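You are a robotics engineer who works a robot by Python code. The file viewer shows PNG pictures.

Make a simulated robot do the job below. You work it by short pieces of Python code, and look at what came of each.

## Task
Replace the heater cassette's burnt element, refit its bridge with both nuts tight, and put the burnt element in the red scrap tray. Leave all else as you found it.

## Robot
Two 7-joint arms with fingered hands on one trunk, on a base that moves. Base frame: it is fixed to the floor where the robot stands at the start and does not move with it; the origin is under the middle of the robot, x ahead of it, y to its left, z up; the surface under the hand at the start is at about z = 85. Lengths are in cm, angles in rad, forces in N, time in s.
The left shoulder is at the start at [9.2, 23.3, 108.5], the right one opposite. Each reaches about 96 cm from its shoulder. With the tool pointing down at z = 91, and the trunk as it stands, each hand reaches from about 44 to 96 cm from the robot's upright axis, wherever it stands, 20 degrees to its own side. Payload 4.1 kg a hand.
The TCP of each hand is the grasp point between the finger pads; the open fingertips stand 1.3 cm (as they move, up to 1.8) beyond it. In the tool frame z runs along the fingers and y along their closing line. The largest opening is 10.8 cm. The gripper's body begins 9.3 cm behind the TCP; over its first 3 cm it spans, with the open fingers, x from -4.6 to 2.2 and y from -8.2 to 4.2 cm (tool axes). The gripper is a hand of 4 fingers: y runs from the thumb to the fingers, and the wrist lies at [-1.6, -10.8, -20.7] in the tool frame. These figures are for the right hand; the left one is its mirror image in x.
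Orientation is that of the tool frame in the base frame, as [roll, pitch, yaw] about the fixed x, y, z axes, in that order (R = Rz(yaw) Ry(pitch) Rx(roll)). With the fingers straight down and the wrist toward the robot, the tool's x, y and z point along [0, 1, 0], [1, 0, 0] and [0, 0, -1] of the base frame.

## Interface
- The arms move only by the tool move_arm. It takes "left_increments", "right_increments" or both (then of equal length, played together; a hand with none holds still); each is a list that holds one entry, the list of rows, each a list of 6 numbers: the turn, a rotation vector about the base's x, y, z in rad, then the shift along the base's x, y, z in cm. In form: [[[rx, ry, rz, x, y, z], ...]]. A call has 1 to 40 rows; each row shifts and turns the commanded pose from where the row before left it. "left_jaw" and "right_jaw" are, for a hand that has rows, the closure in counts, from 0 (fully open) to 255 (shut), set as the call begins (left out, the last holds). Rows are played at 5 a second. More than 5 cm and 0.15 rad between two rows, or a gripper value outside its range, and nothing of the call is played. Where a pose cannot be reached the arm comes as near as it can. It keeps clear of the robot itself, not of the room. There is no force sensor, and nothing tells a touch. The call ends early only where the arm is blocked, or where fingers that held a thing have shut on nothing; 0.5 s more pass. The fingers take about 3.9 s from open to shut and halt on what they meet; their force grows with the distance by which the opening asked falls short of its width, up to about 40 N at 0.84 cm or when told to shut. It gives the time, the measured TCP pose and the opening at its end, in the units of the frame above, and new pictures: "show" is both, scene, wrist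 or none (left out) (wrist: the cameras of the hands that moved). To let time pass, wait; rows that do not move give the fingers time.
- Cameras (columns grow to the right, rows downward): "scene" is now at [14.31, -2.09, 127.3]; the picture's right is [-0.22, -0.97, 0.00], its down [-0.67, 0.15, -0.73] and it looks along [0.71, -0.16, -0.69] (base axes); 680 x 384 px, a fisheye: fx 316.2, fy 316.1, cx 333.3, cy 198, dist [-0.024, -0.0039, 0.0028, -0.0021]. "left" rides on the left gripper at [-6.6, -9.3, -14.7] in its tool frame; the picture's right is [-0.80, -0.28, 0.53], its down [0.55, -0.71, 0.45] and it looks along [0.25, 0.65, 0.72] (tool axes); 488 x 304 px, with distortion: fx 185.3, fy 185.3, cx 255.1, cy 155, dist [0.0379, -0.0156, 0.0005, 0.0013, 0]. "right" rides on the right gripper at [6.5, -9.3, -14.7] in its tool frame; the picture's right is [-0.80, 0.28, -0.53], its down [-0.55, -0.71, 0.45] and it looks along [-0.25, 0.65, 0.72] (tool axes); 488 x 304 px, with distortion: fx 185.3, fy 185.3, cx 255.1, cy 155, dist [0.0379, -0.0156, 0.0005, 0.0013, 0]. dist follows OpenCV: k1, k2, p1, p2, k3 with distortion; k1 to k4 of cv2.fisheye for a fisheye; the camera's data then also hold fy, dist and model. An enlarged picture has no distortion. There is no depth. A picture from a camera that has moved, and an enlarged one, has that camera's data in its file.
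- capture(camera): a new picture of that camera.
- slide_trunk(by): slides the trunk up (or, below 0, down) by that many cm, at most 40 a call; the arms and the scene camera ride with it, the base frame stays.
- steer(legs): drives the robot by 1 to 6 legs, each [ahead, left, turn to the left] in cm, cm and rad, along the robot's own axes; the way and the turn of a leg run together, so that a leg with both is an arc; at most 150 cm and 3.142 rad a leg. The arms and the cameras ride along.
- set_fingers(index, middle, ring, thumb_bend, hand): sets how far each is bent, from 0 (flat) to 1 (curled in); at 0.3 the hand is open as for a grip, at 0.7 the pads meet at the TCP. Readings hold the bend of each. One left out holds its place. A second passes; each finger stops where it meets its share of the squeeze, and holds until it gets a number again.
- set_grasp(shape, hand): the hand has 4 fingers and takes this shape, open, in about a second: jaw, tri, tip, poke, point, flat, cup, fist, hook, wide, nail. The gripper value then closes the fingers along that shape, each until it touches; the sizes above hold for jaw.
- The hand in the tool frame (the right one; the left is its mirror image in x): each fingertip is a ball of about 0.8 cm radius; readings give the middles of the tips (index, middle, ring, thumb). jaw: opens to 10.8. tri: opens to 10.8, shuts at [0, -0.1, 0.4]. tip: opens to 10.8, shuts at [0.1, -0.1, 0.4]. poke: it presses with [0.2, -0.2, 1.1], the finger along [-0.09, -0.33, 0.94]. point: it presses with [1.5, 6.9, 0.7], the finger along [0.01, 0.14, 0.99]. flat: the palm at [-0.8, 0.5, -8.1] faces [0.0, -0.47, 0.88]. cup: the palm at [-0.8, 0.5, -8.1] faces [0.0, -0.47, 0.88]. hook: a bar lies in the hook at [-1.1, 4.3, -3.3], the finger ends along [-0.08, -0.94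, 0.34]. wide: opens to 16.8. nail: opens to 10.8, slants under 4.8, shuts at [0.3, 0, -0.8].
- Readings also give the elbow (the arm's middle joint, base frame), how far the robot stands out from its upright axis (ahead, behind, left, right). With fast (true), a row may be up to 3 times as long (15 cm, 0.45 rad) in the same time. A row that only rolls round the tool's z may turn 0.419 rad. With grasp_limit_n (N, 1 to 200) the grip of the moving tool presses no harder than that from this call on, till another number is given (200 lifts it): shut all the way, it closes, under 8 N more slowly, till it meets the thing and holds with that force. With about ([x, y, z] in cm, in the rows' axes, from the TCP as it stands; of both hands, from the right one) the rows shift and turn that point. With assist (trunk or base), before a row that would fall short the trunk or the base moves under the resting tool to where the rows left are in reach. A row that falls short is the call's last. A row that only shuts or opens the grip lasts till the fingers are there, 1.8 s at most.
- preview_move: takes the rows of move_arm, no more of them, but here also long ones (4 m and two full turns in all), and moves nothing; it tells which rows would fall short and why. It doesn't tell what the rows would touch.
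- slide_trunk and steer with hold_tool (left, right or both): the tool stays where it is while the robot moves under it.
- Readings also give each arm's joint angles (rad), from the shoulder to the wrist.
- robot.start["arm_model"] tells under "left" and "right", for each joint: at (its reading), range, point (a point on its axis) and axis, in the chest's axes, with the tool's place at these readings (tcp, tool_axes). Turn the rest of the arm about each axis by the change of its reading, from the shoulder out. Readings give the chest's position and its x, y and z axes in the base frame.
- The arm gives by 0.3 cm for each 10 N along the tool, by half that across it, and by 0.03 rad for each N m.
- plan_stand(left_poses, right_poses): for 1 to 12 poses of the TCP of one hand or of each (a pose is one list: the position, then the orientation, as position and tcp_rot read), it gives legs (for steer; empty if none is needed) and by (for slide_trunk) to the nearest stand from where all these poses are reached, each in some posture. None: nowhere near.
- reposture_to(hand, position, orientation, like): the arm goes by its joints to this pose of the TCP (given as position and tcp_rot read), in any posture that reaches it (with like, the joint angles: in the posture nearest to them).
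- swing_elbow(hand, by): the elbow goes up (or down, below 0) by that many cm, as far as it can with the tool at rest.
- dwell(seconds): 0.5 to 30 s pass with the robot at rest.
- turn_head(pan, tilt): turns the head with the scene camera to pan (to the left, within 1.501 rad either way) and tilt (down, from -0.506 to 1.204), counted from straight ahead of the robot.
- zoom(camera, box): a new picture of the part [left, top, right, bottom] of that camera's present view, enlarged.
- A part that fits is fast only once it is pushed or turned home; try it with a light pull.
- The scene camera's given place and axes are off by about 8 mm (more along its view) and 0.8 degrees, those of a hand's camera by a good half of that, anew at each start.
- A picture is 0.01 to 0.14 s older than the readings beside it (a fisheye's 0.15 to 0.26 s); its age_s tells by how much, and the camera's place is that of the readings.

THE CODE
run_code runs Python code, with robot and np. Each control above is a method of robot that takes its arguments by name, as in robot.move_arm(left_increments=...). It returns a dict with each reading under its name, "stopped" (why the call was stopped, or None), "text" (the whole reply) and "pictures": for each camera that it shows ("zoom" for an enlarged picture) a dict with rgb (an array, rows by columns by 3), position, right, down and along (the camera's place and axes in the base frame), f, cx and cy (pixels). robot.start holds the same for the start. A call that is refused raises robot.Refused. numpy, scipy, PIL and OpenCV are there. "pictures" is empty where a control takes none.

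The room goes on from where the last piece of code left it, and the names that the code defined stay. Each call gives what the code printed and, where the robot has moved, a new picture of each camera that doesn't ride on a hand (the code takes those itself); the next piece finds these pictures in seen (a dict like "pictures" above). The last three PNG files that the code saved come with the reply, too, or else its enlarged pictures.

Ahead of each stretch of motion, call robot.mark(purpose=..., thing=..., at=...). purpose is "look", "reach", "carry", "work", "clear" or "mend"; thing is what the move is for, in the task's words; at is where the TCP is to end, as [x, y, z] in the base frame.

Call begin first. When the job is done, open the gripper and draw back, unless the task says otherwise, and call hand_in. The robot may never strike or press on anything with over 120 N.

Request:
begin()

```text
The code runs in /workdir/runs/start0.
time_s: 0.0
left_position: [67.02, 19.98, 117.07]
left_tcp_rot: [-3.14, 0.0, 1.571]
left_opening: 10.75
left_shape: jaw
left_bend: [0.3, 0.3, 0.3, 0.3]
left_fingertips: [[-0.86, 6.1, 0.44], [1.04, 6.22, 0.33], [2.81, 6.22, -0.05], [0.62, -6.07, 0.25]]
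left_joint angles: [1.532, 0.951, -0.675, 1.785, 1.244, -1.864, 1.009]
left_elbow: [40.77, 43.51, 116.26]
right_position: [48.42, -28.52, 113.09]
right_tcp_rot: [-3.138, 0.0, 1.57]
right_opening: 10.78
right_shape: jaw
right_bend: [0.3, 0.3, 0.3, 0.3]
right_fingertips: [[0.92, 6.12, 0.46], [-1.02, 6.2, 0.45], [-2.79, 6.29, 0.0], [-0.73, -6.07, 0.2]]
right_joint angles: [1.295, 1.405, -0.382, 1.988, -1.613, 1.838, -2.293]
right_elbow: [27.47, -56.36, 115.84]
trunk travel left (down, up): [-57.2, 36.8]
robot x, y, heading: [-0.28, 0.08, 0.002]
stands out: [75.2, 28.9, 51.7, 64.4]
chest position: [0.54, -0.04, 106.63]
chest axes: [[1.0, 0.0, -0.004], [0.0, 1.0, 0.0006], [0.004, -0.0006, 1.0]]
head pan, tilt: [-0.225, 0.756]
at 0 s; pictures: scene
```

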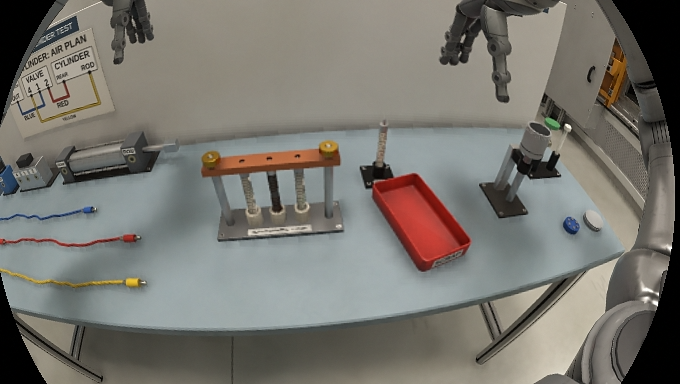

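```python
print(robot.start.keys())
print(robot.start['arm_model'])
p=robot.start['pictures']['scene']
print({k:v for k,v in p.items() if k!='rgb'})
from PIL import Image
z1=robot.zoom(camera='scene',box=[185,125,365,255])
z2=robot.zoom(camera='scene',box=[340,105,490,280])
z3=robot.zoom(camera='scene',box=[470,105,620,245])
for i,z in enumerate([z1,z2,z3]):
    q=z['pictures']['zoom']
    print(q['rgb'].shape,{k:v for k,v in q.items() if k!='rgb'})
    Image.fromarray(q['rgb']).save(f'z{i}.png')
```

```text
dict_keys(['stopped', 'text', 'time_s', 'left_position', 'left_tcp_rot', 'left_opening', 'left_shape', 'left_bend', 'left_fingertips', 'left_joint angles', 'left_elbow', 'right_position', 'right_tcp_rot', 'right_opening', 'right_shape', 'right_bend', 'right_fingertips', 'right_joint angles', 'right_elbow', 'trunk travel left (down, up)', 'robot x, y, heading', 'stands out', 'chest position', 'chest axes', 'head pan, tilt', 'pictures', 'arm_model'])
{'left': {'at': [1.53188, 0.95155, -0.67544, 1.7846, 1.24494, -1.86488, 1.0088], 'range': [[-1.15192, 2.96706], [-0.40143, 2.56563], [-2.56563, 2.56563], [0.03491, 2.51327], [-2.86234, 2.86234], [-2.00713, 2.00713], [-3.00197, 3.00197]], 'point': [[6.57, 16.63, 0.05], [8.74, 23.37, 2.05], [17.86, 30.13, 3.8], [40.42, 43.7, 9.73], [45.56, 36.49, 16.3], [55.09, 21.79, 31.78], [58.43, 21.79, 27.41]], 'axis': [[0.0012, -0.9555, -0.2949], [0.0351, -0.2947, 0.9549], [-0.7939, -0.5886, -0.1524], [0.4518, -0.4033, -0.7958], [-0.2292, 0.8096, -0.5404], [-0.6723, -0.5331, -0.5136], [-0.6073, 0.0004, 0.7945]], 'slides': [False, False, False, False, False, False, False], 'tcp': [66.05, 20.16, 11.16], 'tool_axes': [[0.0, 1.0, -0.0005], [1.0, 0.0, 0.0069], [0.0069, -0.0005, -1.0]]}, 'right': {'at': [1.29486, 1.40482, -0.3824, 1.98741,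 -1.61303, 1.83713, -2.29424], 'range': [[-1.15192, 2.96706], [-0.40143, 2.56563], [-2.56563, 2.56563], [0.03491, 2.51327], [-2.86234, 2.86234], [-2.00713, 2.00713], [-3.00197, 3.00197]], 'point': [[6.57, -16.5, 0.07], [8.66, -23.39, 1.59], [13.62, -33.61, 3.31], [26.99, -56.2, 9.57], [32.63, -50.61, 17.22], [36.54, -30.06, 27.65], [39.88, -30.06, 23.28]], 'axis': [[-0.0012, -0.9552, 0.2961], [-0.2688, -0.2849, -0.9201], [0.4317, -0.8896, 0.1493], [-0.6985, -0.2249, 0.6793], [0.3472, 0.7235, 0.5966], [-0.5957, 0.6615, -0.4556], [0.6074, -0.0002, -0.7944]], 'slides': [False, False, False, False, False, False, False], 'tcp': [47.51, -28.45, 7.03], 'tool_axes': [[-0.0003, 1.0, -0.0005], [1.0, 0.0003, 0.007], [0.007, -0.0005, -1.0]]}}
{'position': array([ 14.31,  -2.09, 127.3 ]), 'right': array([-2.228e-01, -9.749e-01,  3.000e-04]), 'down': array([-0.6709,  0.1531, -0.7256]), 'along': array([ 0.7073, -0.1618, -0.6882]), 'f': 316.2, 'cx': 333.3, 'cy': 198.0, 'fy': 316.1, 'dist': array([-0.024 , -0.0039,  0.0028, -0.0021]), 'model': 'fisheye', 'age_s': 0.216}
(680, 680, 3) {'position': array([ 14.31,  -2.09, 127.3 ]), 'right': array([-2.228e-01, -9.749e-01,  3.000e-04]), 'down': array([-0.6709,  0.1531, -0.7256]), 'along': array([ 0.7073, -0.1618, -0.6882]), 'f': 1089.5, 'cx': 567.9, 'cy': 371.5, 'age_s': 0.216}
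(680, 680, 3) {'position': array([ 14.31,  -2.09, 127.3 ]), 'right': array([-2.228e-01, -9.749e-01,  3.000e-04]), 'down': array([-0.6709,  0.1531, -0.7256]), 'along': array([ 0.7073, -0.1618, -0.6882]), 'f': 1081.8, 'cx': 23.1, 'cy': 362.8, 'age_s': 0.216}
(680, 680, 3) {'position': array([ 14.31,  -2.09, 127.3 ]), 'right': array([-2.228e-01, -9.749e-01,  3.000e-04]), 'down': array([-0.6709,  0.1531, -0.7256]), 'along': array([ 0.7073, -0.1618, -0.6882]), 'f': 716.6, 'cx': -333.1, 'cy': 424.7, 'age_s': 0.216}
at 0 s; pictures: z0.png, z1.png, z2.png
```

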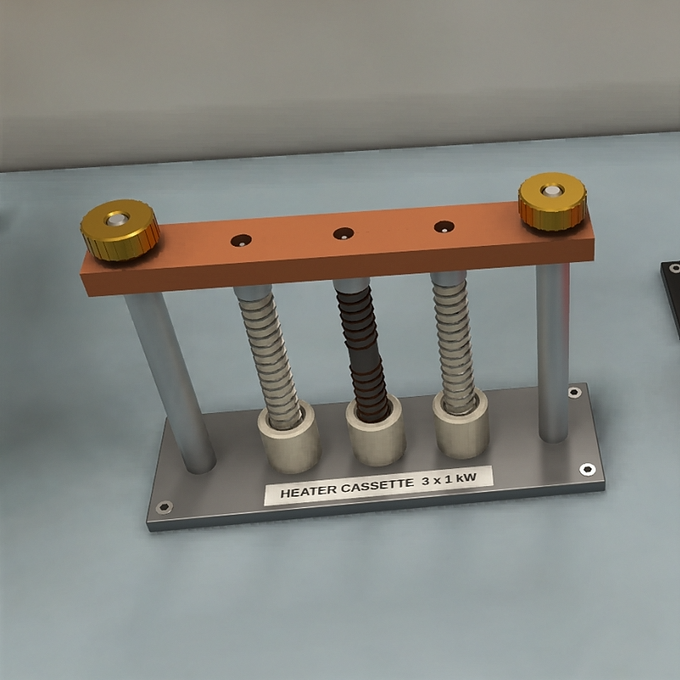

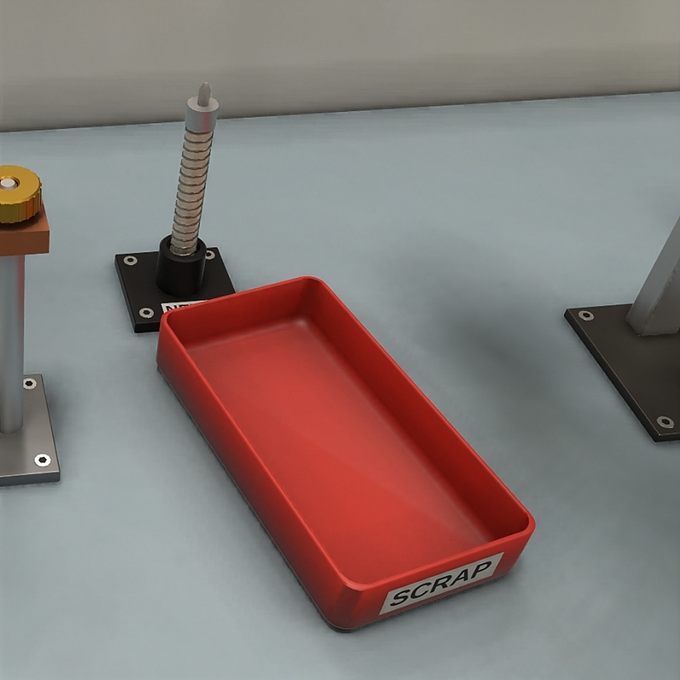

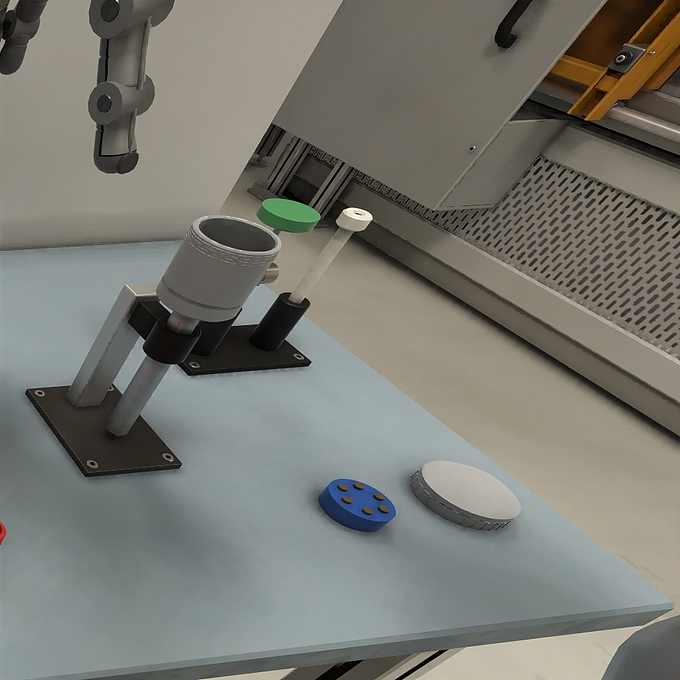

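```python
L0=robot.capture(camera='left')['pictures']['left']
R0=robot.capture(camera='right')['pictures']['right']
for n,q in (('L0',L0),('R0',R0)):
    print({k:v for k,v in q.items() if k!='rgb'})
    Image.fromarray(q['rgb']).resize((976,608),Image.LANCZOS).save(n+'.png')
```

```text
{'position': array([ 57.67,  13.44, 131.87]), 'right': array([-0.2838, -0.7978, -0.5319]), 'down': array([-0.7067,  0.5489, -0.4464]), 'along': array([ 0.648 ,  0.2492, -0.7197]), 'f': 185.3, 'cx': 255.1, 'cy': 155.0, 'fy': 185.3, 'dist': array([ 0.0379, -0.0156,  0.0005,  0.0013,  0.    ]), 'model': 'radial', 'age_s': 0.048}
{'position': array([ 39.1 , -21.91, 127.81]), 'right': array([ 0.2829, -0.7985,  0.5315]), 'down': array([-0.7055, -0.5486, -0.4487]), 'along': array([ 0.6497, -0.248 , -0.7185]), 'f': 185.3, 'cx': 255.1, 'cy': 155.0, 'fy': 185.3, 'dist': array([ 0.0379, -0.0156,  0.0005,  0.0013,  0.    ]), 'model': 'radial', 'age_s': 0.023}
at 0 s; pictures: L0.png, R0.png
```

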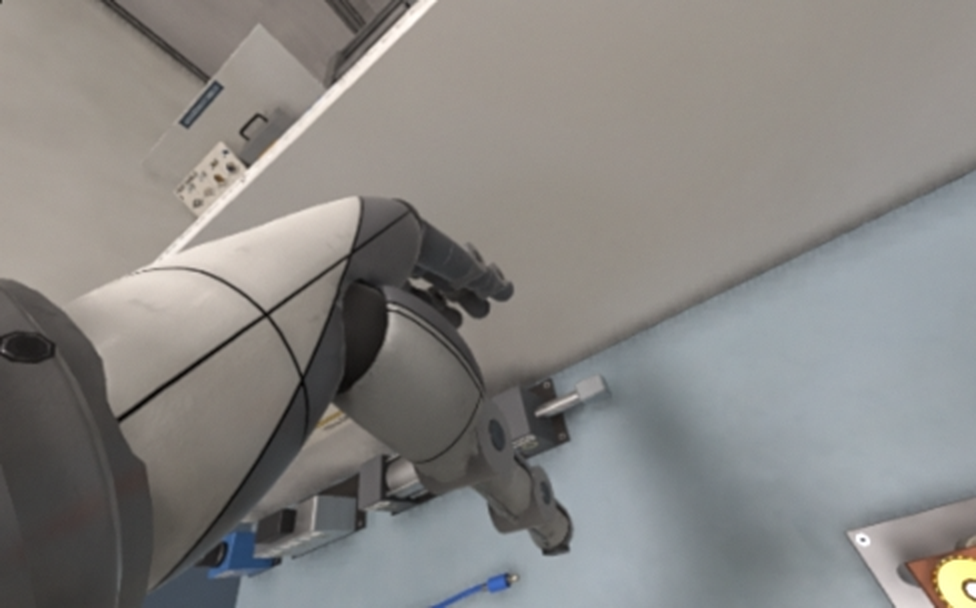

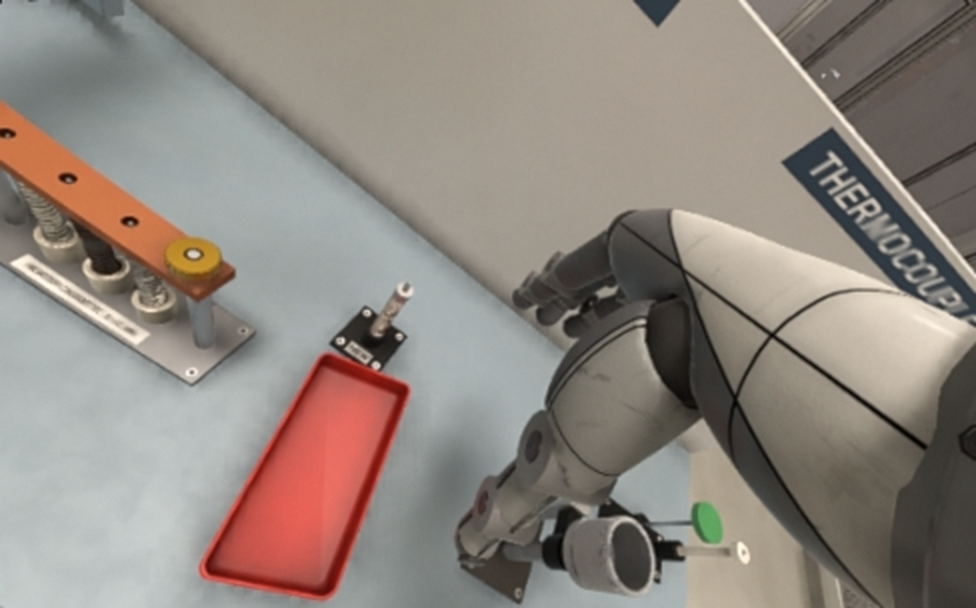

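```python
import cv2
def Z(cam,box,name=None):
    q=robot.zoom(camera=cam,box=[int(b) for b in box])['pictures']['zoom']
    if name: Image.fromarray(q['rgb']).save(name+'.png')
    return q
def ray(q,u,v):
    if q.get('model')=='fisheye':
        K=np.array([[q['f'],0,q['cx']],[0,q['fy'],q['cy']],[0,0,1.]])
        x,y=cv2.fisheye.undistortPoints(np.array([[[u,v]]],float),K,np.array(q['dist'],float)).ravel()
    elif q.get('model')=='radial':
        K=np.array([[q['f'],0,q['cx']],[0,q['fy'],q['cy']],[0,0,1.]])
        x,y=cv2.undistortPoints(np.array([[[u,v]]],float),K,np.array(q['dist'],float)).ravel()
    else:
        x=(u-q['cx'])/q['f'];y=(v-q['cy'])/q.get('fy',q['f'])
    d=q['right']*x+q['down']*y+q['along']
    return np.array(q['position'],float),d/np.linalg.norm(d)
def onz(q,u,v,z):
    o,d=ray(q,u,v);return o+d*(z-o[2])/d[2]
def tri(*obs):
    A=np.zeros((3,3));b=np.zeros(3);rs=[]
    for q,u,v in obs:
        o,d=ray(q,u,v);P=np.eye(3)-np.outer(d,d);A+=P;b+=P@o;rs.append((o,P))
    X=np.linalg.solve(A,b)
    return X,[round(float(np.linalg.norm(P@(X-o))),2) for o,P in rs]
def proj(q,X):
    X=np.array(X,float)-q['position'];c=np.array([X@q['right'],X@q['down'],X@q['along']])
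    K=np.array([[q['f'],0,q['cx']],[0,q.get('fy',q['f']),q['cy']],[0,0,1.]])
    if q.get('model')=='fisheye':
        return cv2.fisheye.projectPoints(c.reshape(1,1,3),np.zeros(3),np.zeros(3),K,np.array(q['dist'],float))[0].ravel()
    if q.get('model')=='radial':
        return cv2.projectPoints(c.reshape(1,1,3),np.zeros(3),np.zeros(3),K,np.array(q['dist'],float))[0].ravel()
    return np.array([q['cx']+q['f']*c[0]/c[2],q['cy']+q['f']*c[1]/c[2]])
np.set_printoptions(precision=2,suppress=True,linewidth=150)
S_c=z1['pictures']['zoom'];S_t=z2['pictures']['zoom']
R_c=Z('right',[0,50,145,195],'a')
R_s=Z('right',[145,125,225,205],'b')
L_c=Z('left',[408,224,488,304],'c')
print(R_c['rgb'].shape,L_c['rgb'].shape)
```

```text
(308, 488, 3) (308, 488, 3)
at 0 s; pictures: a.png, b.png, c.png
```

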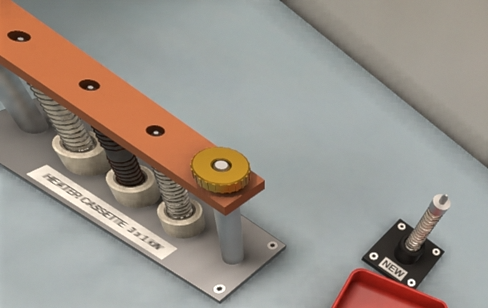

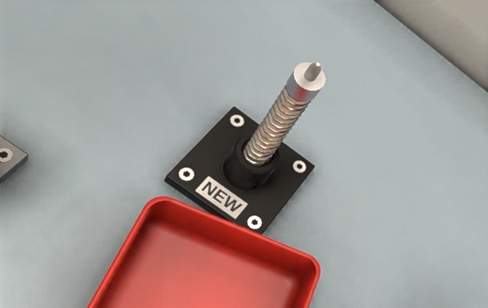

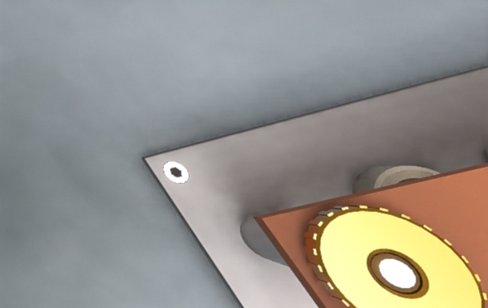

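```python
pts={
'studR':[(S_c,552,190),(R_c,221.5,165)],
'studL':[(S_c,117,219),(L_c,398,273)],
'h1':[(S_c,241,241),(R_c,18.5,36.5)],
'h2':[(S_c,343.5,233.5),(R_c,89,85)],
'h3':[(S_c,444.5,227),(R_c,155,131)],
'scrFR':[(S_c,587.5,469.5),(R_c,219.5,289)],
'scrBR':[(S_c,574.5,392.5),(R_c,272.5,245.5)],
'sp_tip':[(S_t,206,84),(R_s,316,65)],
'sp_scrBL':[(S_t,131,260.5),(R_s,237,121)],
'sp_scrFL':[(S_t,146.5,313),(R_s,186.5,174.5)],
'sp_scrBR':[(S_t,210,255),(R_s,299,167)],
'sp_cap':[(S_t,203,104),(R_s,310,77)],
'brFR':[(S_c,594.5,238),(R_c,223,208)],
}
for k,v in pts.items(): print(k,*tri(*v))
Za=Z('scene',[195,143,235,183],'a')
Zb=Z('scene',[308,133,348,173],'b')
Zc=Z('scene',[240,160,315,235],'c')
```

```text
studR [ 51.4   -9.91 101.7 ] [0.01, 0.01]
studL [ 53.61   7.6  101.49] [0.0, 0.0]
h1 [ 52.77   2.91 100.12] [0.12, 0.12]
h2 [ 52.33  -1.25 100.17] [0.08, 0.08]
h3 [ 51.87  -5.39 100.2 ] [0.04, 0.04]
scrFR [ 48.73 -10.9   87.02] [0.06, 0.06]
scrBR [ 53.9  -11.46  87.24] [0.05, 0.05]
sp_tip [ 59.43 -21.63 100.52] [0.07, 0.07]
sp_scrBL [ 62.26 -19.56  87.66] [0.06, 0.06]
sp_scrFL [ 57.79 -19.11  87.42] [0.07, 0.07]
sp_scrBR [ 61.65 -24.18  87.79] [0.14, 0.14]
sp_cap [ 59.57 -21.69  99.3 ] [0.05, 0.05]
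brFR [ 49.7  -11.3  100.26] [0.02, 0.02]
at 0 s; pictures: a.png, b.png, c.png
```

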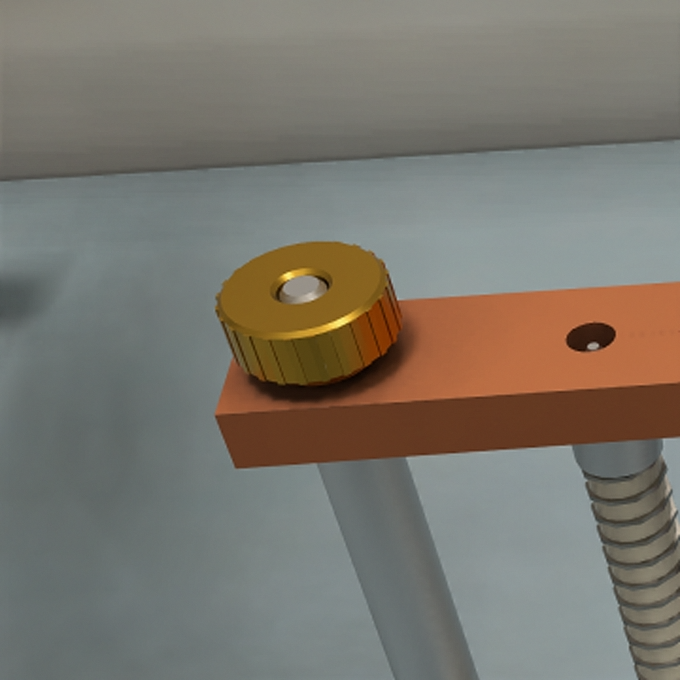

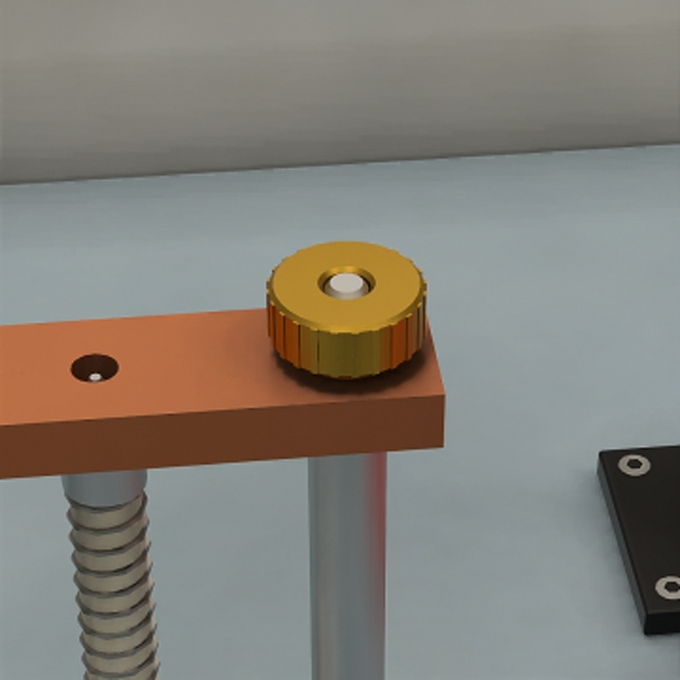

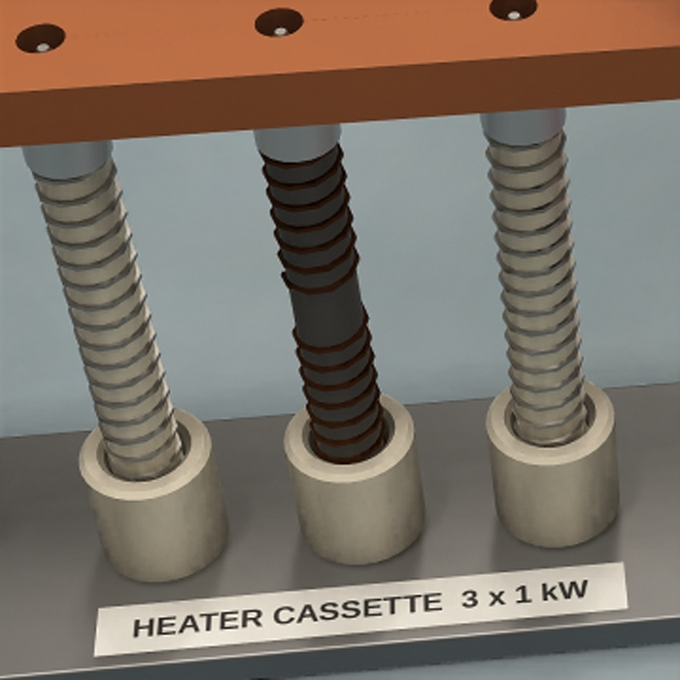

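```python
from scipy.spatial.transform import Rotation as Rot
from scipy.optimize import least_squares
R0m=np.array([[0,1,0],[1,0,0],[0,0,-1.]]).T
def Ryaw(a): return Rot.from_rotvec([0,0,a]).as_matrix()@R0m
def Rof(r,h): return Rot.from_euler('xyz',r[h+'_tcp_rot']).as_matrix()
st=robot.start
for h,tgt in (('right',[51.4,-9.9,102]),('left',[53.5,7.6,102])):
    d=np.array(tgt)-st[h+'_position']
    for sgn in (1,-1):
        rows=[[0,0,0,*d]]+[[0,0,sgn*0.15,0,0,0]]*30
        r=robot.preview_move(**{h+'_increments':[rows]})
        print(h,sgn,r['text'])
```

```text
right 1 right hand would fall short: row 9, 10, 11, 12, 13, 14, 15, 16, 17, 18, 19, 20, 21, 22, 23, 24, 25, 26, 27, 28 (row 9: joint 7 at its end (1 is at the shoulder); short by 0.2 cm and 0.192 rad; another posture of the arm reaches the last pose; with assist the robot looks for a place from which the rows are in reach)
right fingertips at the last pose, as now bent (base frame): [[50.9, -16.0, 101.7], [49.0, -15.7, 101.7], [47.2, -15.4, 102.1], [51.9, -3.8, 101.9]]
right -1 every row is in reach
right fingertips at the last pose, as now bent (base frame): [[49.1, -4.1, 101.7], [50.9, -3.6, 101.7], [52.7, -3.2, 102.1], [53.3, -15.7, 101.9]]
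left 1 left hand would fall short: row 17, 18, 19, 20, 21, 22, 23, 24, 25, 26, 27, 28, 29, 30, 31 (row 17: joint 5, 7 at its end (1 is at the shoulder); short by 0.2 cm and 0.105 rad; another posture of the arm reaches the last pose; with assist the robot looks for a place from which the rows are in reach)
left fingertips at the last pose, as now bent (base frame): [[51.2, 1.9, 101.7], [53.0, 1.4, 101.7], [54.8, 1.1, 102.1], [55.3, 13.5, 101.9]]
left -1 every row is in reach
left fingertips at the last pose, as now bent (base frame): [[52.9, 13.9, 101.7], [51.0, 13.6, 101.7], [49.3, 13.2, 102.1], [54.0, 1.6, 101.9]]
at 0 s; pictures: scene
```

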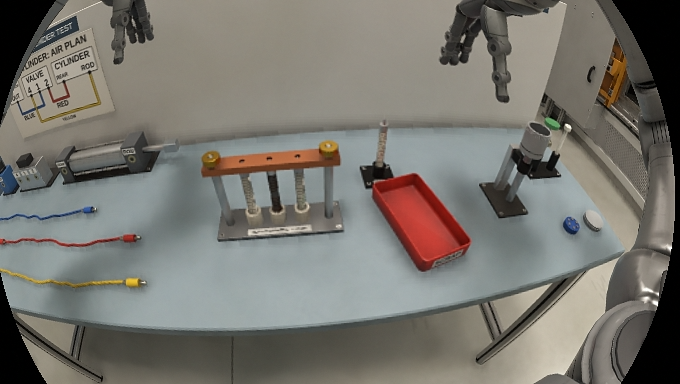

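```python
AM=robot.start['arm_model']
def fk(h,q,rd=None):
    rd=rd or st
    m=AM[h];R=np.eye(3);t=np.zeros(3);P=[]
    for i in range(7):
        p=np.array(m['point'][i]);a=np.array(m['axis'][i]);a=a/np.linalg.norm(a)
        P.append(R@p+t)
        Ri=Rot.from_rotvec(a*(q[i]-m['at'][i])).as_matrix()
        t=R@(p-Ri@p)+t;R=R@Ri
    C=np.array(rd['chest axes']).T;c=np.array(rd['chest position'])
    return C@(R@np.array(m['tcp'])+t)+c, C@R@np.array(m['tool_axes']).T,[C@p+c for p in P]
def ik(h,pos,R,q0,w=0.02):
    rg=np.array(AM[h]['range'])
    def f(q):
        p,Rq,_=fk(h,q)
        return np.r_[p-pos,20*Rot.from_matrix(Rq@R.T).as_rotvec(),w*(q-q0)]
    s=least_squares(f,np.clip(q0,rg[:,0]+1e-3,rg[:,1]-1e-3),bounds=(rg[:,0],rg[:,1]))
    return s.x,np.linalg.norm(s.fun[:6])
for h,tgt in (('right',[51.4,-9.9,101]),('left',[53.5,7.6,101])):
    q=np.array(st[h+'_joint angles']);p0=np.array(st[h+'_position'])
    print(h,fk(h,q)[0],p0)
    for s in np.linspace(0,1,10): q,e=ik(h,p0+(np.array(tgt)-p0)*s,Ryaw(0),q)
    qq=q.copy()
    for sgn,n in ((1,16),(-1,30)):
        q=qq.copy()
        for k in range(n+1):
            q,e=ik(h,np.array(tgt),Ryaw(sgn*k*.15),q)
            if k%3==0: print(round(sgn*k*.15,2),q,round(e,2),fk(h,q)[2][3],fk(h,q)[2][5])
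```

```text
right [ 48.05 -28.5  113.46] [ 48.42 -28.52 113.09]
0.0 [ 1.41  0.89 -0.72  2.09 -1.96  1.89 -1.84] 0.0 [ 42.15 -43.01 111.22] [ 40.57 -11.52 121.7 ]
0.45 [ 1.29  0.97 -0.63  2.07 -1.84  1.63 -2.33] 0.0 [ 39.92 -46.5  108.64] [ 42.36 -16.06 121.7 ]
0.9 [ 1.18  0.96 -0.55  1.96 -1.65  1.49 -2.87] 0.0 [ 39.01 -47.52 105.5 ] [ 45.94 -19.39 121.7 ]
1.35 [ 1.23  0.95 -0.61  1.98 -1.57  1.47 -3.  ] 5.92 [ 39.83 -46.57 106.5 ] [ 45.14 -17.76 122.11]
1.8 [ 1.21  0.77 -0.48  2.   -1.57  1.69 -3.  ] 13.64 [ 42.63 -41.78 103.5 ] [ 43.17 -15.28 123.47]
2.25 [ 1.15  0.49 -0.25  1.94 -1.41  2.01 -3.  ] 20.5 [ 44.83 -33.3   97.7 ] [ 44.42 -15.34 125.61]
0.0 [ 1.41  0.89 -0.72  2.09 -1.96  1.89 -1.84] 0.0 [ 42.15 -43.01 111.22] [ 40.57 -11.52 121.7 ]
-0.45 [ 1.62  0.86 -0.99  2.02 -1.88  2.01 -1.34] 0.0 [ 42.99 -39.53 117.46] [ 40.95  -6.65 121.7 ]
-0.9 [ 1.84  0.81 -1.31  1.88 -1.66  2.01 -0.89] 0.0 [ 42.58 -35.54 123.71] [ 43.41  -2.42 121.7 ]
-1.35 [ 1.96  0.75 -1.52  1.72 -1.43  2.01 -0.53] 0.0 [ 42.29 -32.1  126.67] [ 47.45   0.31 121.7 ]
-1.8 [ 2.    0.7  -1.67  1.56 -1.18  2.01 -0.21] 0.0 [ 42.35 -30.18 127.45] [ 52.29   1.01 121.7 ]
-2.25 [ 1.98  0.7  -1.74  1.45 -0.96  2.    0.13] 0.0 [ 42.8  -30.21 126.57] [ 56.94  -0.46 121.69]
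-2.7 [ 1.95  0.73 -1.79  1.39 -0.75  1.92  0.48] 0.0 [ 42.83 -31.86 125.71] [ 60.5   -3.81 121.69]
-3.15 [ 1.94  0.81 -1.83  1.41 -0.57  1.77  0.82] 0.0 [ 42.07 -34.82 125.4 ] [ 62.24  -8.38 121.69]
-3.6 [ 1.94  0.92 -1.87  1.5  -0.45  1.54  1.15] 0.0 [ 40.29 -38.64 125.69] [ 61.82 -13.24 121.69]
-4.05 [ 1.96  1.04 -1.92  1.63 -0.4   1.25  1.47] 0.0 [ 37.53 -42.49 126.56] [ 59.33 -17.44 121.69]
-4.5 [ 2.03  1.15 -2.01  1.79 -0.41  0.93  1.83] 0.0 [ 34.16 -45.41 128.18] [ 55.26 -20.14 121.69]
left [ 66.64  20.07 117.57] [ 67.02  19.98 117.07]
0.0 [ 1.34  0.79 -0.82  2.37  1.13 -1.98  1.62] 0.0 [ 43.68  40.44 107.42] [ 42.68   9.22 121.7 ]
0.45 [ 1.62  0.82 -1.11  2.32  1.34 -2.01  2.17] 0.0 [ 43.74  38.36 116.67] [ 43.05   4.35 121.69]
0.9 [ 1.83  0.78 -1.32  2.19  1.62 -2.01  2.63] 0.0 [ 43.19  34.42 123.22] [ 45.5    0.13 121.69]
1.35 [ 1.95  0.71 -1.44  2.01  1.89 -2.01  2.99] 0.0 [ 42.73  30.75 126.49] [ 49.55  -2.6  121.69]
1.8 [ 2.4   0.52 -2.05  1.78  2.37 -1.61  3.  ] 0.0 [ 35.33  20.18 137.72] [ 54.38  -3.31 121.69]
2.25 [ 2.52  0.3  -2.39  1.54  2.84 -1.58  3.  ] 0.0 [ 32.61  11.8  138.15] [ 59.03  -1.84 121.69]
0.0 [ 1.34  0.79 -0.82  2.37  1.13 -1.98  1.62] 0.0 [ 43.68  40.44 107.42] [ 42.68   9.22 121.7 ]
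-0.45 [ 1.25  0.87 -0.72  2.37  1.19 -1.71  1.14] 0.0 [ 41.59  43.98 105.6 ] [ 44.46  13.76 121.7 ]
-0.9 [ 1.18  0.89 -0.61  2.29  1.39 -1.52  0.63] 0.0 [ 40.36  45.57 104.03] [ 48.05  17.08 121.7 ]
-1.35 [ 1.16  0.85 -0.52  2.14  1.66 -1.5   0.11] 0.0 [ 40.75  44.79 103.  ] [ 52.71  18.51 121.7 ]
-1.8 [ 1.18  0.77 -0.48  1.96  1.9  -1.63 -0.35] 0.0 [ 42.39  42.01 102.61] [ 57.54  17.76 121.7 ]
-2.25 [ 1.24  0.67 -0.48  1.78  2.07 -1.85 -0.74] 0.0 [ 44.35  38.1  103.02] [ 61.56  15.   121.7 ]
-2.7 [ 1.36  0.64 -0.61  1.63  2.23 -2.01 -1.13] 0.0 [ 45.68  35.48 106.55] [ 63.97  10.76 121.7 ]
-3.15 [ 1.63  0.69 -1.03  1.55  2.4  -2.01 -1.68] 0.0 [ 45.53  33.89 115.9 ] [ 64.3    5.89 121.7 ]
-3.6 [ 1.87  0.67 -1.38  1.55  2.45 -2.01 -2.22] 0.0 [ 44.22  30.21 123.44] [ 62.48   1.36 121.7 ]
-4.05 [ 1.98  0.64 -1.52  1.65  2.33 -2.01 -2.65] 0.0 [ 43.06  27.99 126.87] [ 58.87  -1.93 121.7 ]
-4.5 [ 2.    0.66 -1.51  1.83  2.13 -2.01 -2.99] 0.0 [ 42.62  28.45 127.57] [ 54.19  -3.32 121.69]
at 0 s; pictures: none, as the robot has not moved
```

```python
for dz in (10,18):
  print('trunk',dz)
  for h,tgt in (('right',[51.4,-9.9,101-dz]),('left',[53.5,7.6,101-dz])):
    q=np.array(st[h+'_joint angles']);p0=np.array(st[h+'_position'])
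    for s in np.linspace(0,1,10): q,e=ik(h,p0+(np.array(tgt)-p0)*s,Ryaw(0),q)
    qq=q.copy()
    for sgn,n in ((1,9),(-1,21)):
        q=qq.copy()
        for k in range(n+1):
            q,e=ik(h,np.array(tgt),Ryaw(sgn*k*.15),q)
            if k%3==0: print(h,round(sgn*k*.15,2),q,round(e,2),fk(h,q)[2][3]+[0,0,dz])
S0=robot.start['pictures']['scene']
for n,(u,v) in dict(edge1=(150,331),edge2=(300,324),edge3=(450,305),wall1=(240,137),wall2=(450,128),blue=(96,209),red=(140,238),yel=(145,283),cyl=(175,160),plFL=(218,241),plFR=(344,232),trFL=(422,271),trFR=(467,255),trBL=(374,200),stand=(480,186),stand2=(501,218)).items(): print(n,onz(S0,u,v,86))
```

```text
trunk 10
right 0.0 [ 1.22  0.86 -0.8   2.19 -2.15  1.82 -1.8 ] 0.0 [ 41.45 -43.96 114.31]
right 0.45 [ 1.13  0.97 -0.74  2.15 -2.01  1.49 -2.29] 0.0 [ 38.35 -48.04 113.53]
right 0.9 [ 1.04  1.   -0.7   2.04 -1.77  1.28 -2.88] 0.0 [ 36.58 -49.67 111.83]
right 1.35 [ 1.83  1.18 -1.77  2.1  -1.57  0.56 -3.  ] 5.39 [ 35.34 -47.5  133.35]
right 0.0 [ 1.22  0.86 -0.8   2.19 -2.15  1.82 -1.8 ] 0.0 [ 41.45 -43.96 114.31]
right -0.45 [ 1.4   0.79 -1.01  2.11 -2.09  2.01 -1.29] 0.0 [ 44.05 -39.65 118.92]
right -0.9 [ 1.62  0.74 -1.3   1.95 -1.85  2.01 -0.79] 0.0 [ 45.13 -35.38 125.45]
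right -1.35 [ 1.72  0.68 -1.46  1.77 -1.6   2.01 -0.42] 0.0 [ 45.53 -32.23 127.93]
right -1.8 [ 1.74  0.65 -1.54  1.61 -1.37  2.01 -0.08] 0.0 [ 45.8  -30.92 128.05]
right -2.25 [ 1.7   0.65 -1.56  1.48 -1.17  1.99  0.25] 0.0 [ 46.   -31.45 126.66]
right -2.7 [ 1.66  0.69 -1.56  1.42 -0.99  1.91  0.6 ] 0.0 [ 45.74 -33.41 125.45]
right -3.15 [ 1.62  0.77 -1.56  1.43 -0.84  1.75  0.94] 0.0 [ 44.81 -36.64 124.71]
left 0.0 [ 1.15  0.76 -0.98  2.41  0.85 -1.91  1.62] 0.0 [ 42.19  41.4  109.97]
left 0.45 [ 1.41  0.76 -1.22  2.36  1.07 -2.01  2.21] 0.0 [ 44.6   38.47 118.18]
left 0.9 [ 1.63  0.71 -1.39  2.24  1.4  -2.01  2.71] 0.0 [ 45.54  34.36 125.05]
left 1.35 [ 2.13  0.59 -1.89  2.06  1.87 -1.55  3.  ] 0.0 [ 41.39  25.11 140.33]
left 0.0 [ 1.15  0.76 -0.98  2.41  0.85 -1.91  1.62] 0.0 [ 42.19  41.4  109.97]
left -0.45 [ 1.09  0.88 -0.91  2.41  0.92 -1.57  1.16] 0.0 [ 39.55  45.68 110.18]
left -0.9 [ 1.06  0.95 -0.84  2.34  1.17 -1.31  0.64] 0.0 [ 37.86  48.04 110.83]
left -1.35 [ 1.07  0.95 -0.77  2.21  1.53 -1.24  0.06] 0.0 [ 38.11  47.88 111.33]
left -1.8 [ 1.11  0.87 -0.73  2.03  1.83 -1.38 -0.47] 0.0 [ 39.99  45.39 111.14]
left -2.25 [ 1.17  0.76 -0.72  1.85  2.01 -1.63 -0.9 ] 0.0 [ 42.41  41.54 111.28]
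left -2.7 [ 1.23  0.65 -0.74  1.71  2.1  -1.88 -1.25] 0.0 [ 44.51  37.25 111.84]
left -3.15 [ 1.38  0.62 -0.93  1.63  2.18 -2.01 -1.65] 0.0 [ 46.01  34.36 116.13]
trunk 18
right 0.0 [ 1.07  0.83 -0.87  2.2  -2.34  1.75 -1.81] 0.0 [ 39.94 -44.49 116.69]
right 0.45 [ 1.02  0.96 -0.86  2.17 -2.18  1.37 -2.27] 0.0 [ 36.97 -48.68 117.75]
right 0.9 [ 0.97  1.02 -0.86  2.04 -1.88  1.11 -2.88] 0.0 [ 35.17 -50.56 117.79]
right 1.35 [ 2.25  0.69 -2.57  1.93 -2.35 -0.34 -2.02] 0.0 [ 38.47 -28.97 151.68]
right 0.0 [ 1.07  0.83 -0.87  2.2  -2.34  1.75 -1.81] 0.0 [ 39.94 -44.49 116.69]
right -0.45 [ 1.2   0.73 -1.01  2.13 -2.31  2.01 -1.33] 0.0 [ 43.22 -39.81 119.04]
right -0.9 [ 1.45  0.68 -1.31  1.96 -2.03  2.01 -0.77] 0.0 [ 45.79 -35.27 126.29]
right -1.35 [ 1.54  0.62 -1.44  1.77 -1.77  2.01 -0.38] 0.0 [ 46.62 -32.14 128.63]
right -1.8 [ 1.55  0.59 -1.48  1.6  -1.54  2.01 -0.05] 0.0 [ 46.88 -31.01 128.53]
right -2.25 [ 1.5   0.59 -1.46  1.46 -1.35  2.    0.29] 0.0 [ 46.79 -31.65 126.83]
right -2.7 [ 1.44  0.63 -1.43  1.39 -1.19  1.93  0.63] 0.0 [ 46.27 -33.63 125.24]
right -3.15 [ 1.38  0.7  -1.39  1.39 -1.06  1.78  0.97] 0.0 [ 45.17 -36.83 124.05]
left 0.0 [ 1.01  0.74 -1.11  2.38  0.61 -1.83  1.59] 0.0 [ 40.02  41.96 112.38]
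left 0.45 [ 1.22  0.7  -1.3   2.33  0.81 -2.01  2.18] 0.0 [ 43.72  38.42 118.3 ]
left 0.9 [ 1.46  0.65 -1.46  2.23  1.2  -2.01  2.74] 0.0 [ 46.12  34.23 125.93]
left 1.35 [ 1.53  0.6  -1.45  2.03  1.51 -2.01  3.  ] 1.91 [ 46.77  31.63 128.08]
left 0.0 [ 1.01  0.74 -1.11  2.38  0.61 -1.83  1.59] 0.0 [ 40.02  41.96 112.38]
left -0.45 [ 0.98  0.87 -1.08  2.38  0.7  -1.45  1.17] 0.0 [ 37.72  46.47 114.35]
left -0.9 [ 1.    0.97 -1.06  2.32  0.97 -1.13  0.67] 0.0 [ 36.48  49.03 117.02]
left -1.35 [ 1.07  0.99 -1.03  2.21  1.4  -1.01  0.04] 0.0 [ 37.08  49.06 119.33]
left -1.8 [ 1.11  0.92 -0.98  2.03  1.78 -1.16 -0.57] 0.0 [ 39.08  46.69 119.42]
left -2.25 [ 1.16  0.81 -0.95  1.85  1.98 -1.43 -1.03] 0.0 [ 41.64  42.87 119.2 ]
left -2.7 [ 1.22  0.7  -0.97  1.71  2.06 -1.69 -1.4 ] 0.0 [ 43.91  38.53 119.48]
left -3.15 [ 1.28  0.6  -1.01  1.64  2.05 -1.93 -1.74] 0.0 [ 45.46  34.54 119.92]
edge1 [34.34 21.86 86.  ]
edge2 [32.85 -1.56 86.  ]
edge3 [ 30.11 -23.67  86.  ]
wall1 [83.82  6.18 86.  ]
wall2 [ 76.64 -48.85  86.  ]
blue [65.33 42.36 86.  ]
red [54.13 26.86 86.  ]
yel [43.5  23.83 86.  ]
cyl [78.54 22.93 86.  ]
plFL [50.61 10.23 86.  ]
plFR [ 48.1 -11.7  86. ]
trFL [ 37.2  -21.78  86.  ]
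trFR [ 37.91 -30.88  86.  ]
trBL [ 54.5 -19.2  86. ]
stand [ 53.39 -43.46  86.  ]
stand2 [ 43.8  -42.79  86.  ]
at 0 s; pictures: none, as the robot has not moved
```

```python
FEAT={k:tri(*v)[0] for k,v in pts.items() if k not in('brFR','sp_cap')}
FEAT['scrFL']=onz(S_c,164,507,87.0)
FEAT['scrBL']=FEAT['scrFL']+FEAT['scrBR']-FEAT['scrFR']
FEAT['sp_scrFR']=FEAT['sp_scrFL']+FEAT['sp_scrBR']-FEAT['sp_scrBL']
VIEWS=[]
def zoomat(cam,full,X,mag=6,name=None):
    u,v=proj(full,X);H,W=full['rgb'].shape[:2]
    w=W/mag/2;hh=(w if cam=='scene' else H/mag/2)
    u=np.clip(u,w,W-w);v=np.clip(v,hh,H-hh)
    return Z(cam,[round(u-w),round(v-hh),round(u+w),round(v+hh)],name)
def snap(cam,keys=None):
    r=robot.capture(camera=cam);full=r['pictures'][cam];H,W=full['rgb'].shape[:2]
    V=dict(cam=cam,full=full,z={},obs={},rd={k:v for k,v in r.items() if k!='pictures'})
    for k,X in FEAT.items():
        if keys and k not in keys: continue
        c=X-full['position']
        if c@full['along']/np.linalg.norm(c)<0.5: continue
        u,v=proj(full,X)
        if 0<u<W and 0<v<H: V['z'][k]=zoomat(cam,full,X)
    VIEWS.append(V);return V
def crop(q,c,half,out=200):
    s=out/(2*half)
    M=np.array([[s,0,out/2-s*c[0]],[0,s,out/2-s*c[1]]])
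    return cv2.warpAffine(q['rgb'],M,(out,out),flags=cv2.INTER_CUBIC),s
def montage(V,name,size=1.0):
    tiles=[];V['tile']={}
    for k,q in V['z'].items():
        c=V['obs'].get(k,proj(cor(q,V['cam']),FEAT[k]));d=(FEAT[k]-q['position'])@q['along']
        t,s=crop(q,c,size*q['f']/d);t=t.copy();V['tile'][k]=(np.array(c),s)
        col=(0,255,0) if k in V['obs'] else (255,0,0)
        cv2.drawMarker(t,(100,100),col,cv2.MARKER_CROSS,14,1);cv2.putText(t,k,(3,14),0,0.5,(255,255,0),1);tiles.append(t)
    while len(tiles)%5: tiles.append(np.zeros((200,200,3),np.uint8))
    im=np.vstack([np.hstack(tiles[i:i+5]) for i in range(0,len(tiles),5)])
    if name: Image.fromarray(im).save(name+'.png')
    return im
CAL={c:np.zeros(6) for c in('scene','left','right')}
def cor(q,cam,cal=None):
    x=(cal or CAL)[cam];A=np.array([q['right'],q['down'],q['along']]).T
    B=A@Rot.from_rotvec(x[3:]).as_matrix();o=dict(q);o['position']=np.array(q['position'])+A@x[:3]
    o['right'],o['down'],o['along']=B.T;return o
for c in('scene','right','left'):
    V=snap(c);montage(V,'m_'+c)
print(V['rd'])
```

```text
{'stopped': None, 'text': 'taken', 'taken': ''}
at 0 s; pictures: m_scene.png, m_right.png, m_left.png
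```

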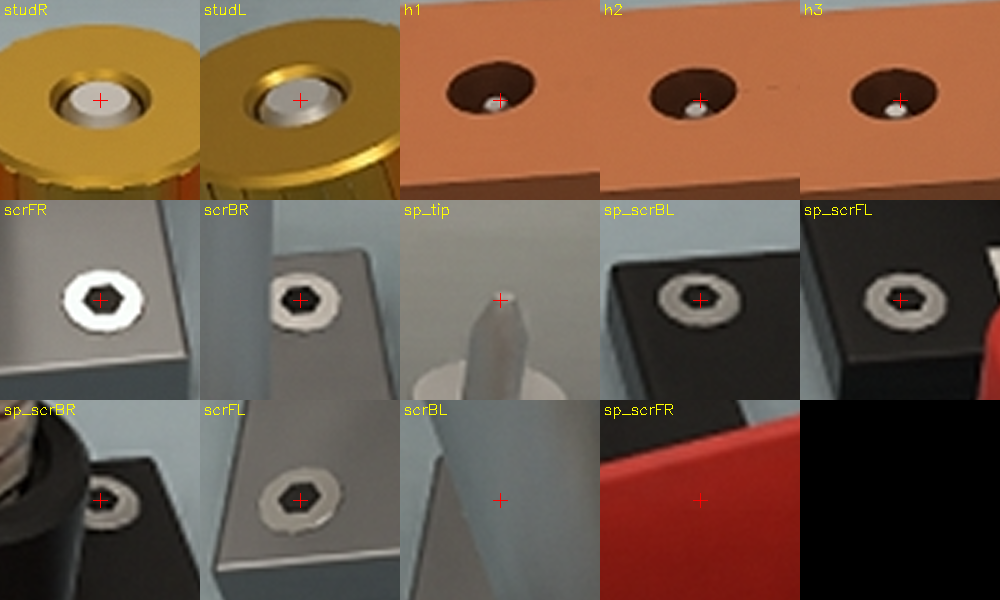

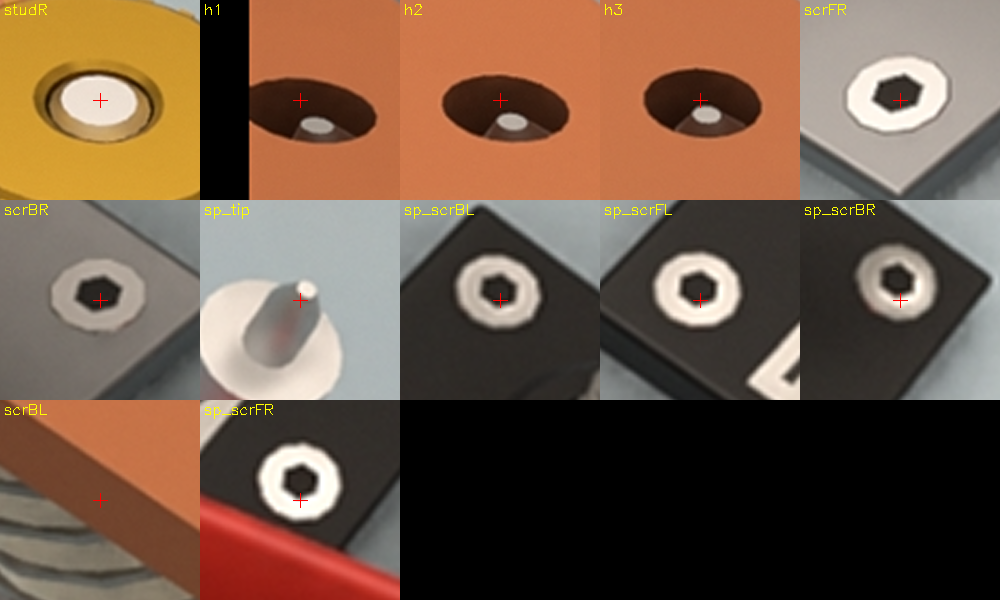

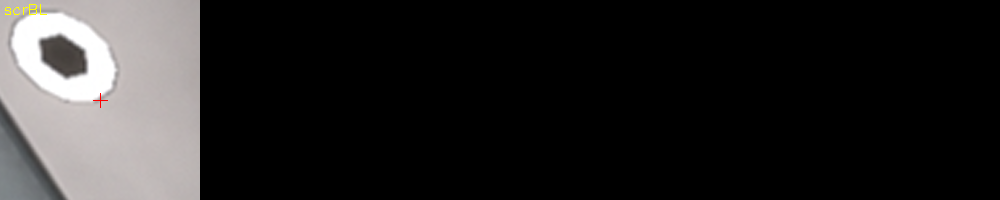

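```python
def mk(V,**kw):
    for k,(u,v) in kw.items():
        c,s=V['tile'][k];V['obs'][k]=c+(np.array([u%200,v%200])-100)/s
mk(VIEWS[0],studR=(100,98),studL=(300,97),h1=(491,87.5),h2=(693.5,94),h3=(894,94),scrFR=(103,298.5),scrBR=(300,299.5),sp_tip=(504,296),sp_scrBL=(699.5,297),sp_scrFL=(905,299),sp_scrBR=(99,500),scrFL=(299.5,498))
mk(VIEWS[1],studR=(99,100),h2=(506,108.5),h3=(702.5,103),scrFR=(897.5,93),scrBR=(98,293.5),sp_tip=(306.5,289),sp_scrBL=(498.5,289),sp_scrFL=(697.5,288),sp_scrBR=(897,280.5),sp_scrFR=(300,480.5))
mk(VIEWS[2],scrBL=(64,56))
VIEWS[2]['z']['studL']=L_c;VIEWS[2]['obs']['studL']=np.array([398,273.])
CMD={h:[np.array(st[h+'_position'],float),Rof(st,h)] for h in('left','right')}
RD=st
def yawof(R): 
    M=R@R0m.T;return float(np.arctan2(M[1,0]-M[0,1],M[0,0]+M[1,1]))
def rep(r,h):
    global RD;RD=r
    R=Rof(r,h)
    print(f"t={r['time_s']} {h} pos",np.array(r[h+'_position']),'err',np.array(r[h+'_position'])-CMD[h][0],'yaw %.3f'%yawof(R),'rerr(mrad)',1000*Rot.from_matrix(R@CMD[h][1].T).as_rotvec(),'open',r[h+'_opening'],'stopped',r['stopped'])
def rows_to(h,wps,step=2.5,rstep=0.14):
    # wps: list of (pos, rotvec increment or None)
    p=CMD[h][0].copy();rows=[]
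    for pos,rv in wps:
        rv=np.zeros(3) if rv is None else (np.array([0,0,rv],float) if np.isscalar(rv) else np.array(rv,float))
        d=np.array(pos,float)-p
        n=max(1,int(np.ceil(max(np.linalg.norm(d)/step,np.linalg.norm(rv)/rstep)-1e-9)))
        rows+=[[*(rv/n),*(d/n)]]*n;p=np.array(pos,float)
    return rows
def play(h,rows,jaw=None,quiet=False,**kw):
    rows=[[float(x) for x in r] for r in rows]
    a={h+'_increments':[rows]}
    if jaw is not None: a[h+'_jaw']=int(jaw)
    r=robot.move_arm(**a,**kw)
    for w in rows:
        CMD[h][0]=CMD[h][0]+np.array(w[3:]);CMD[h][1]=Rot.from_rotvec(w[:3]).as_matrix()@CMD[h][1]
    rep(r,h)
    if r['stopped']: print(r['text'])
    return r
def go(h,pos,dyaw=None,jaw=None,step=2.5,rstep=0.14,**kw): return play(h,rows_to(h,[(pos,dyaw)],step,rstep),jaw,**kw)
robot.mark(purpose='reach',thing='right nut',at=[51.4,-9.9,101.5])
r=robot.set_grasp(shape='tri',hand='right');rep(r,'right')
r=go('right',[49.8,-19,110.5],-0.75,jaw=110)
print(r['text'])
V=snap('right');montage(V,'m');Image.fromarray(V['full']['rgb']).resize((976,608)).save('f.png')
```

```text
t=0.9 right pos [ 48.4  -28.51 113.11] err [-0.02  0.01  0.02] yaw -0.001 rerr(mrad) [ 2. -0. -0.] open 10.54 stopped None
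t=2.6 right pos [ 49.78 -18.96 110.72] err [-0.02  0.04  0.22] yaw -0.753 rerr(mrad) [-2.18 -2.33 -2.  ] open 5.99 stopped None
time_s: 2.6
left_position: [67.03, 20.28, 117.15]
left_tcp_rot: [-3.14, 0.0, 1.571]
left_opening: 10.75
left_shape: jaw
left_bend: [0.3, 0.3, 0.3, 0.3]
left_fingertips: [[-0.86, 6.1, 0.44], [1.04, 6.22, 0.33], [2.81, 6.22, -0.05], [0.62, -6.07, 0.25]]
left_joint angles: [1.532, 0.951, -0.675, 1.784, 1.246, -1.866, 1.009]
left_elbow: [40.77, 43.51, 116.26]
right_position: [49.78, -18.96, 110.72]
right_tcp_rot: [3.142, 0.0, 0.818]
right_opening: 5.99
right_shape: tri
right_bend: [0.48, 0.48, 0.95, 0.48]
right_fingertips: [[0.86, 3.68, 0.42], [-0.98, 3.83, 0.37], [-2.68, -0.83, -6.0], [-0.4, -3.72, 0.27]]
right_joint angles: [1.929, 1.14, -1.194, 1.958, -1.604, 2.012, -1.271]
right_elbow: [34.6, -45.21, 127.74]
right joints allow a turn about the tool's z of: [4.712, -1.571]
trunk travel left (down, up): [-57.2, 36.8]
robot x, y, heading: [-0.28, 0.08, 0.002]
stands out: [75.2, 28.9, 51.8, 51.7]
chest position: [0.44, 0.04, 106.52]
chest axes: [[1.0, -0.0001, -0.0042], [0.0001, 1.0, -0.0006], [0.0042, 0.0006, 1.0]]
head pan, tilt: [-0.225, 0.756]
at 3 s; pictures: scene, m.png, f.png
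```

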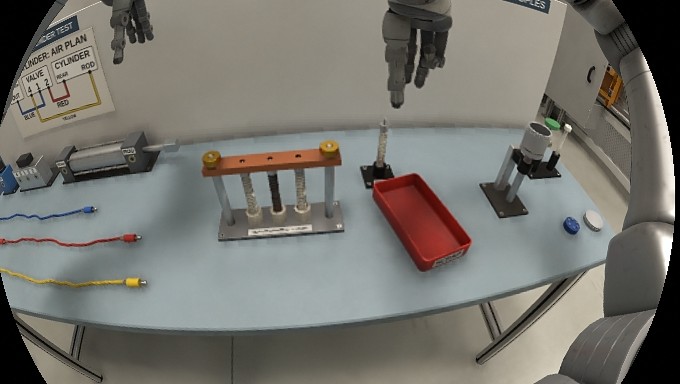

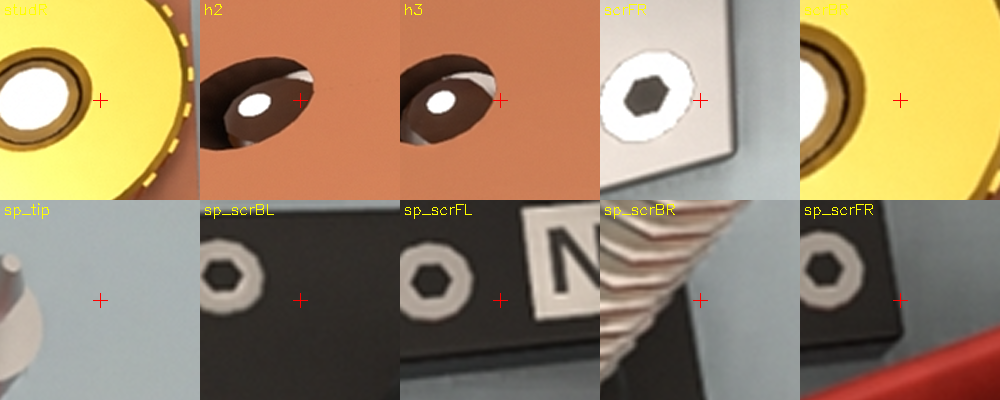

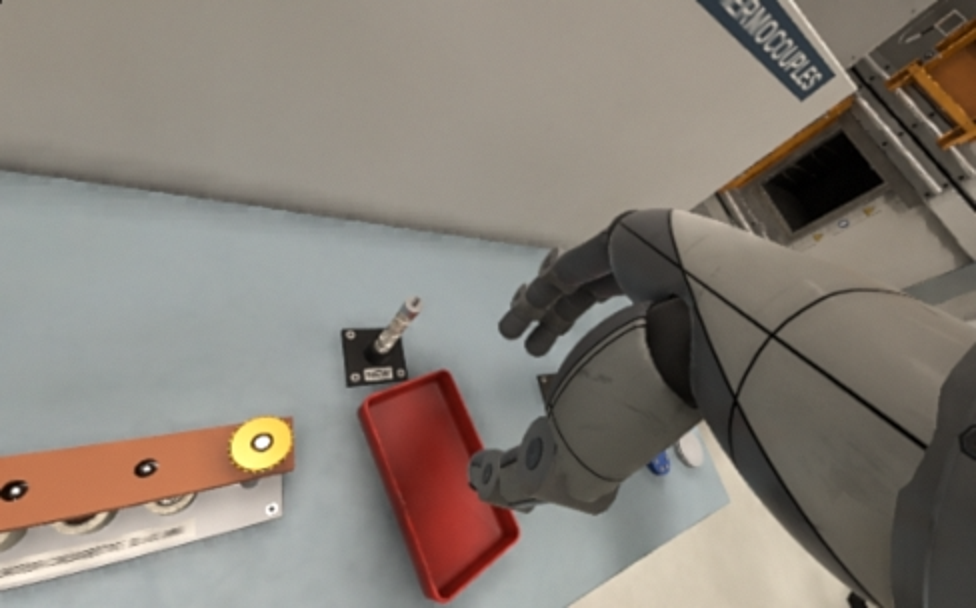

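```python
montage(VIEWS[3],'m0',1.6)
r=go('right',[50.8,-13,108.5],-0.8)
V=snap('right');montage(V,'m',1.6);Image.fromarray(V['full']['rgb']).resize((976,608)).save('f.png')
```

```text
t=4.8 right pos [ 50.63 -13.08 108.68] err [-0.17 -0.08  0.18] yaw -1.547 rerr(mrad) [-8.18 -0.18  4.  ] open 6.06 stopped None
at 5 s; pictures: scene, m0.png, m.png, f.png
```

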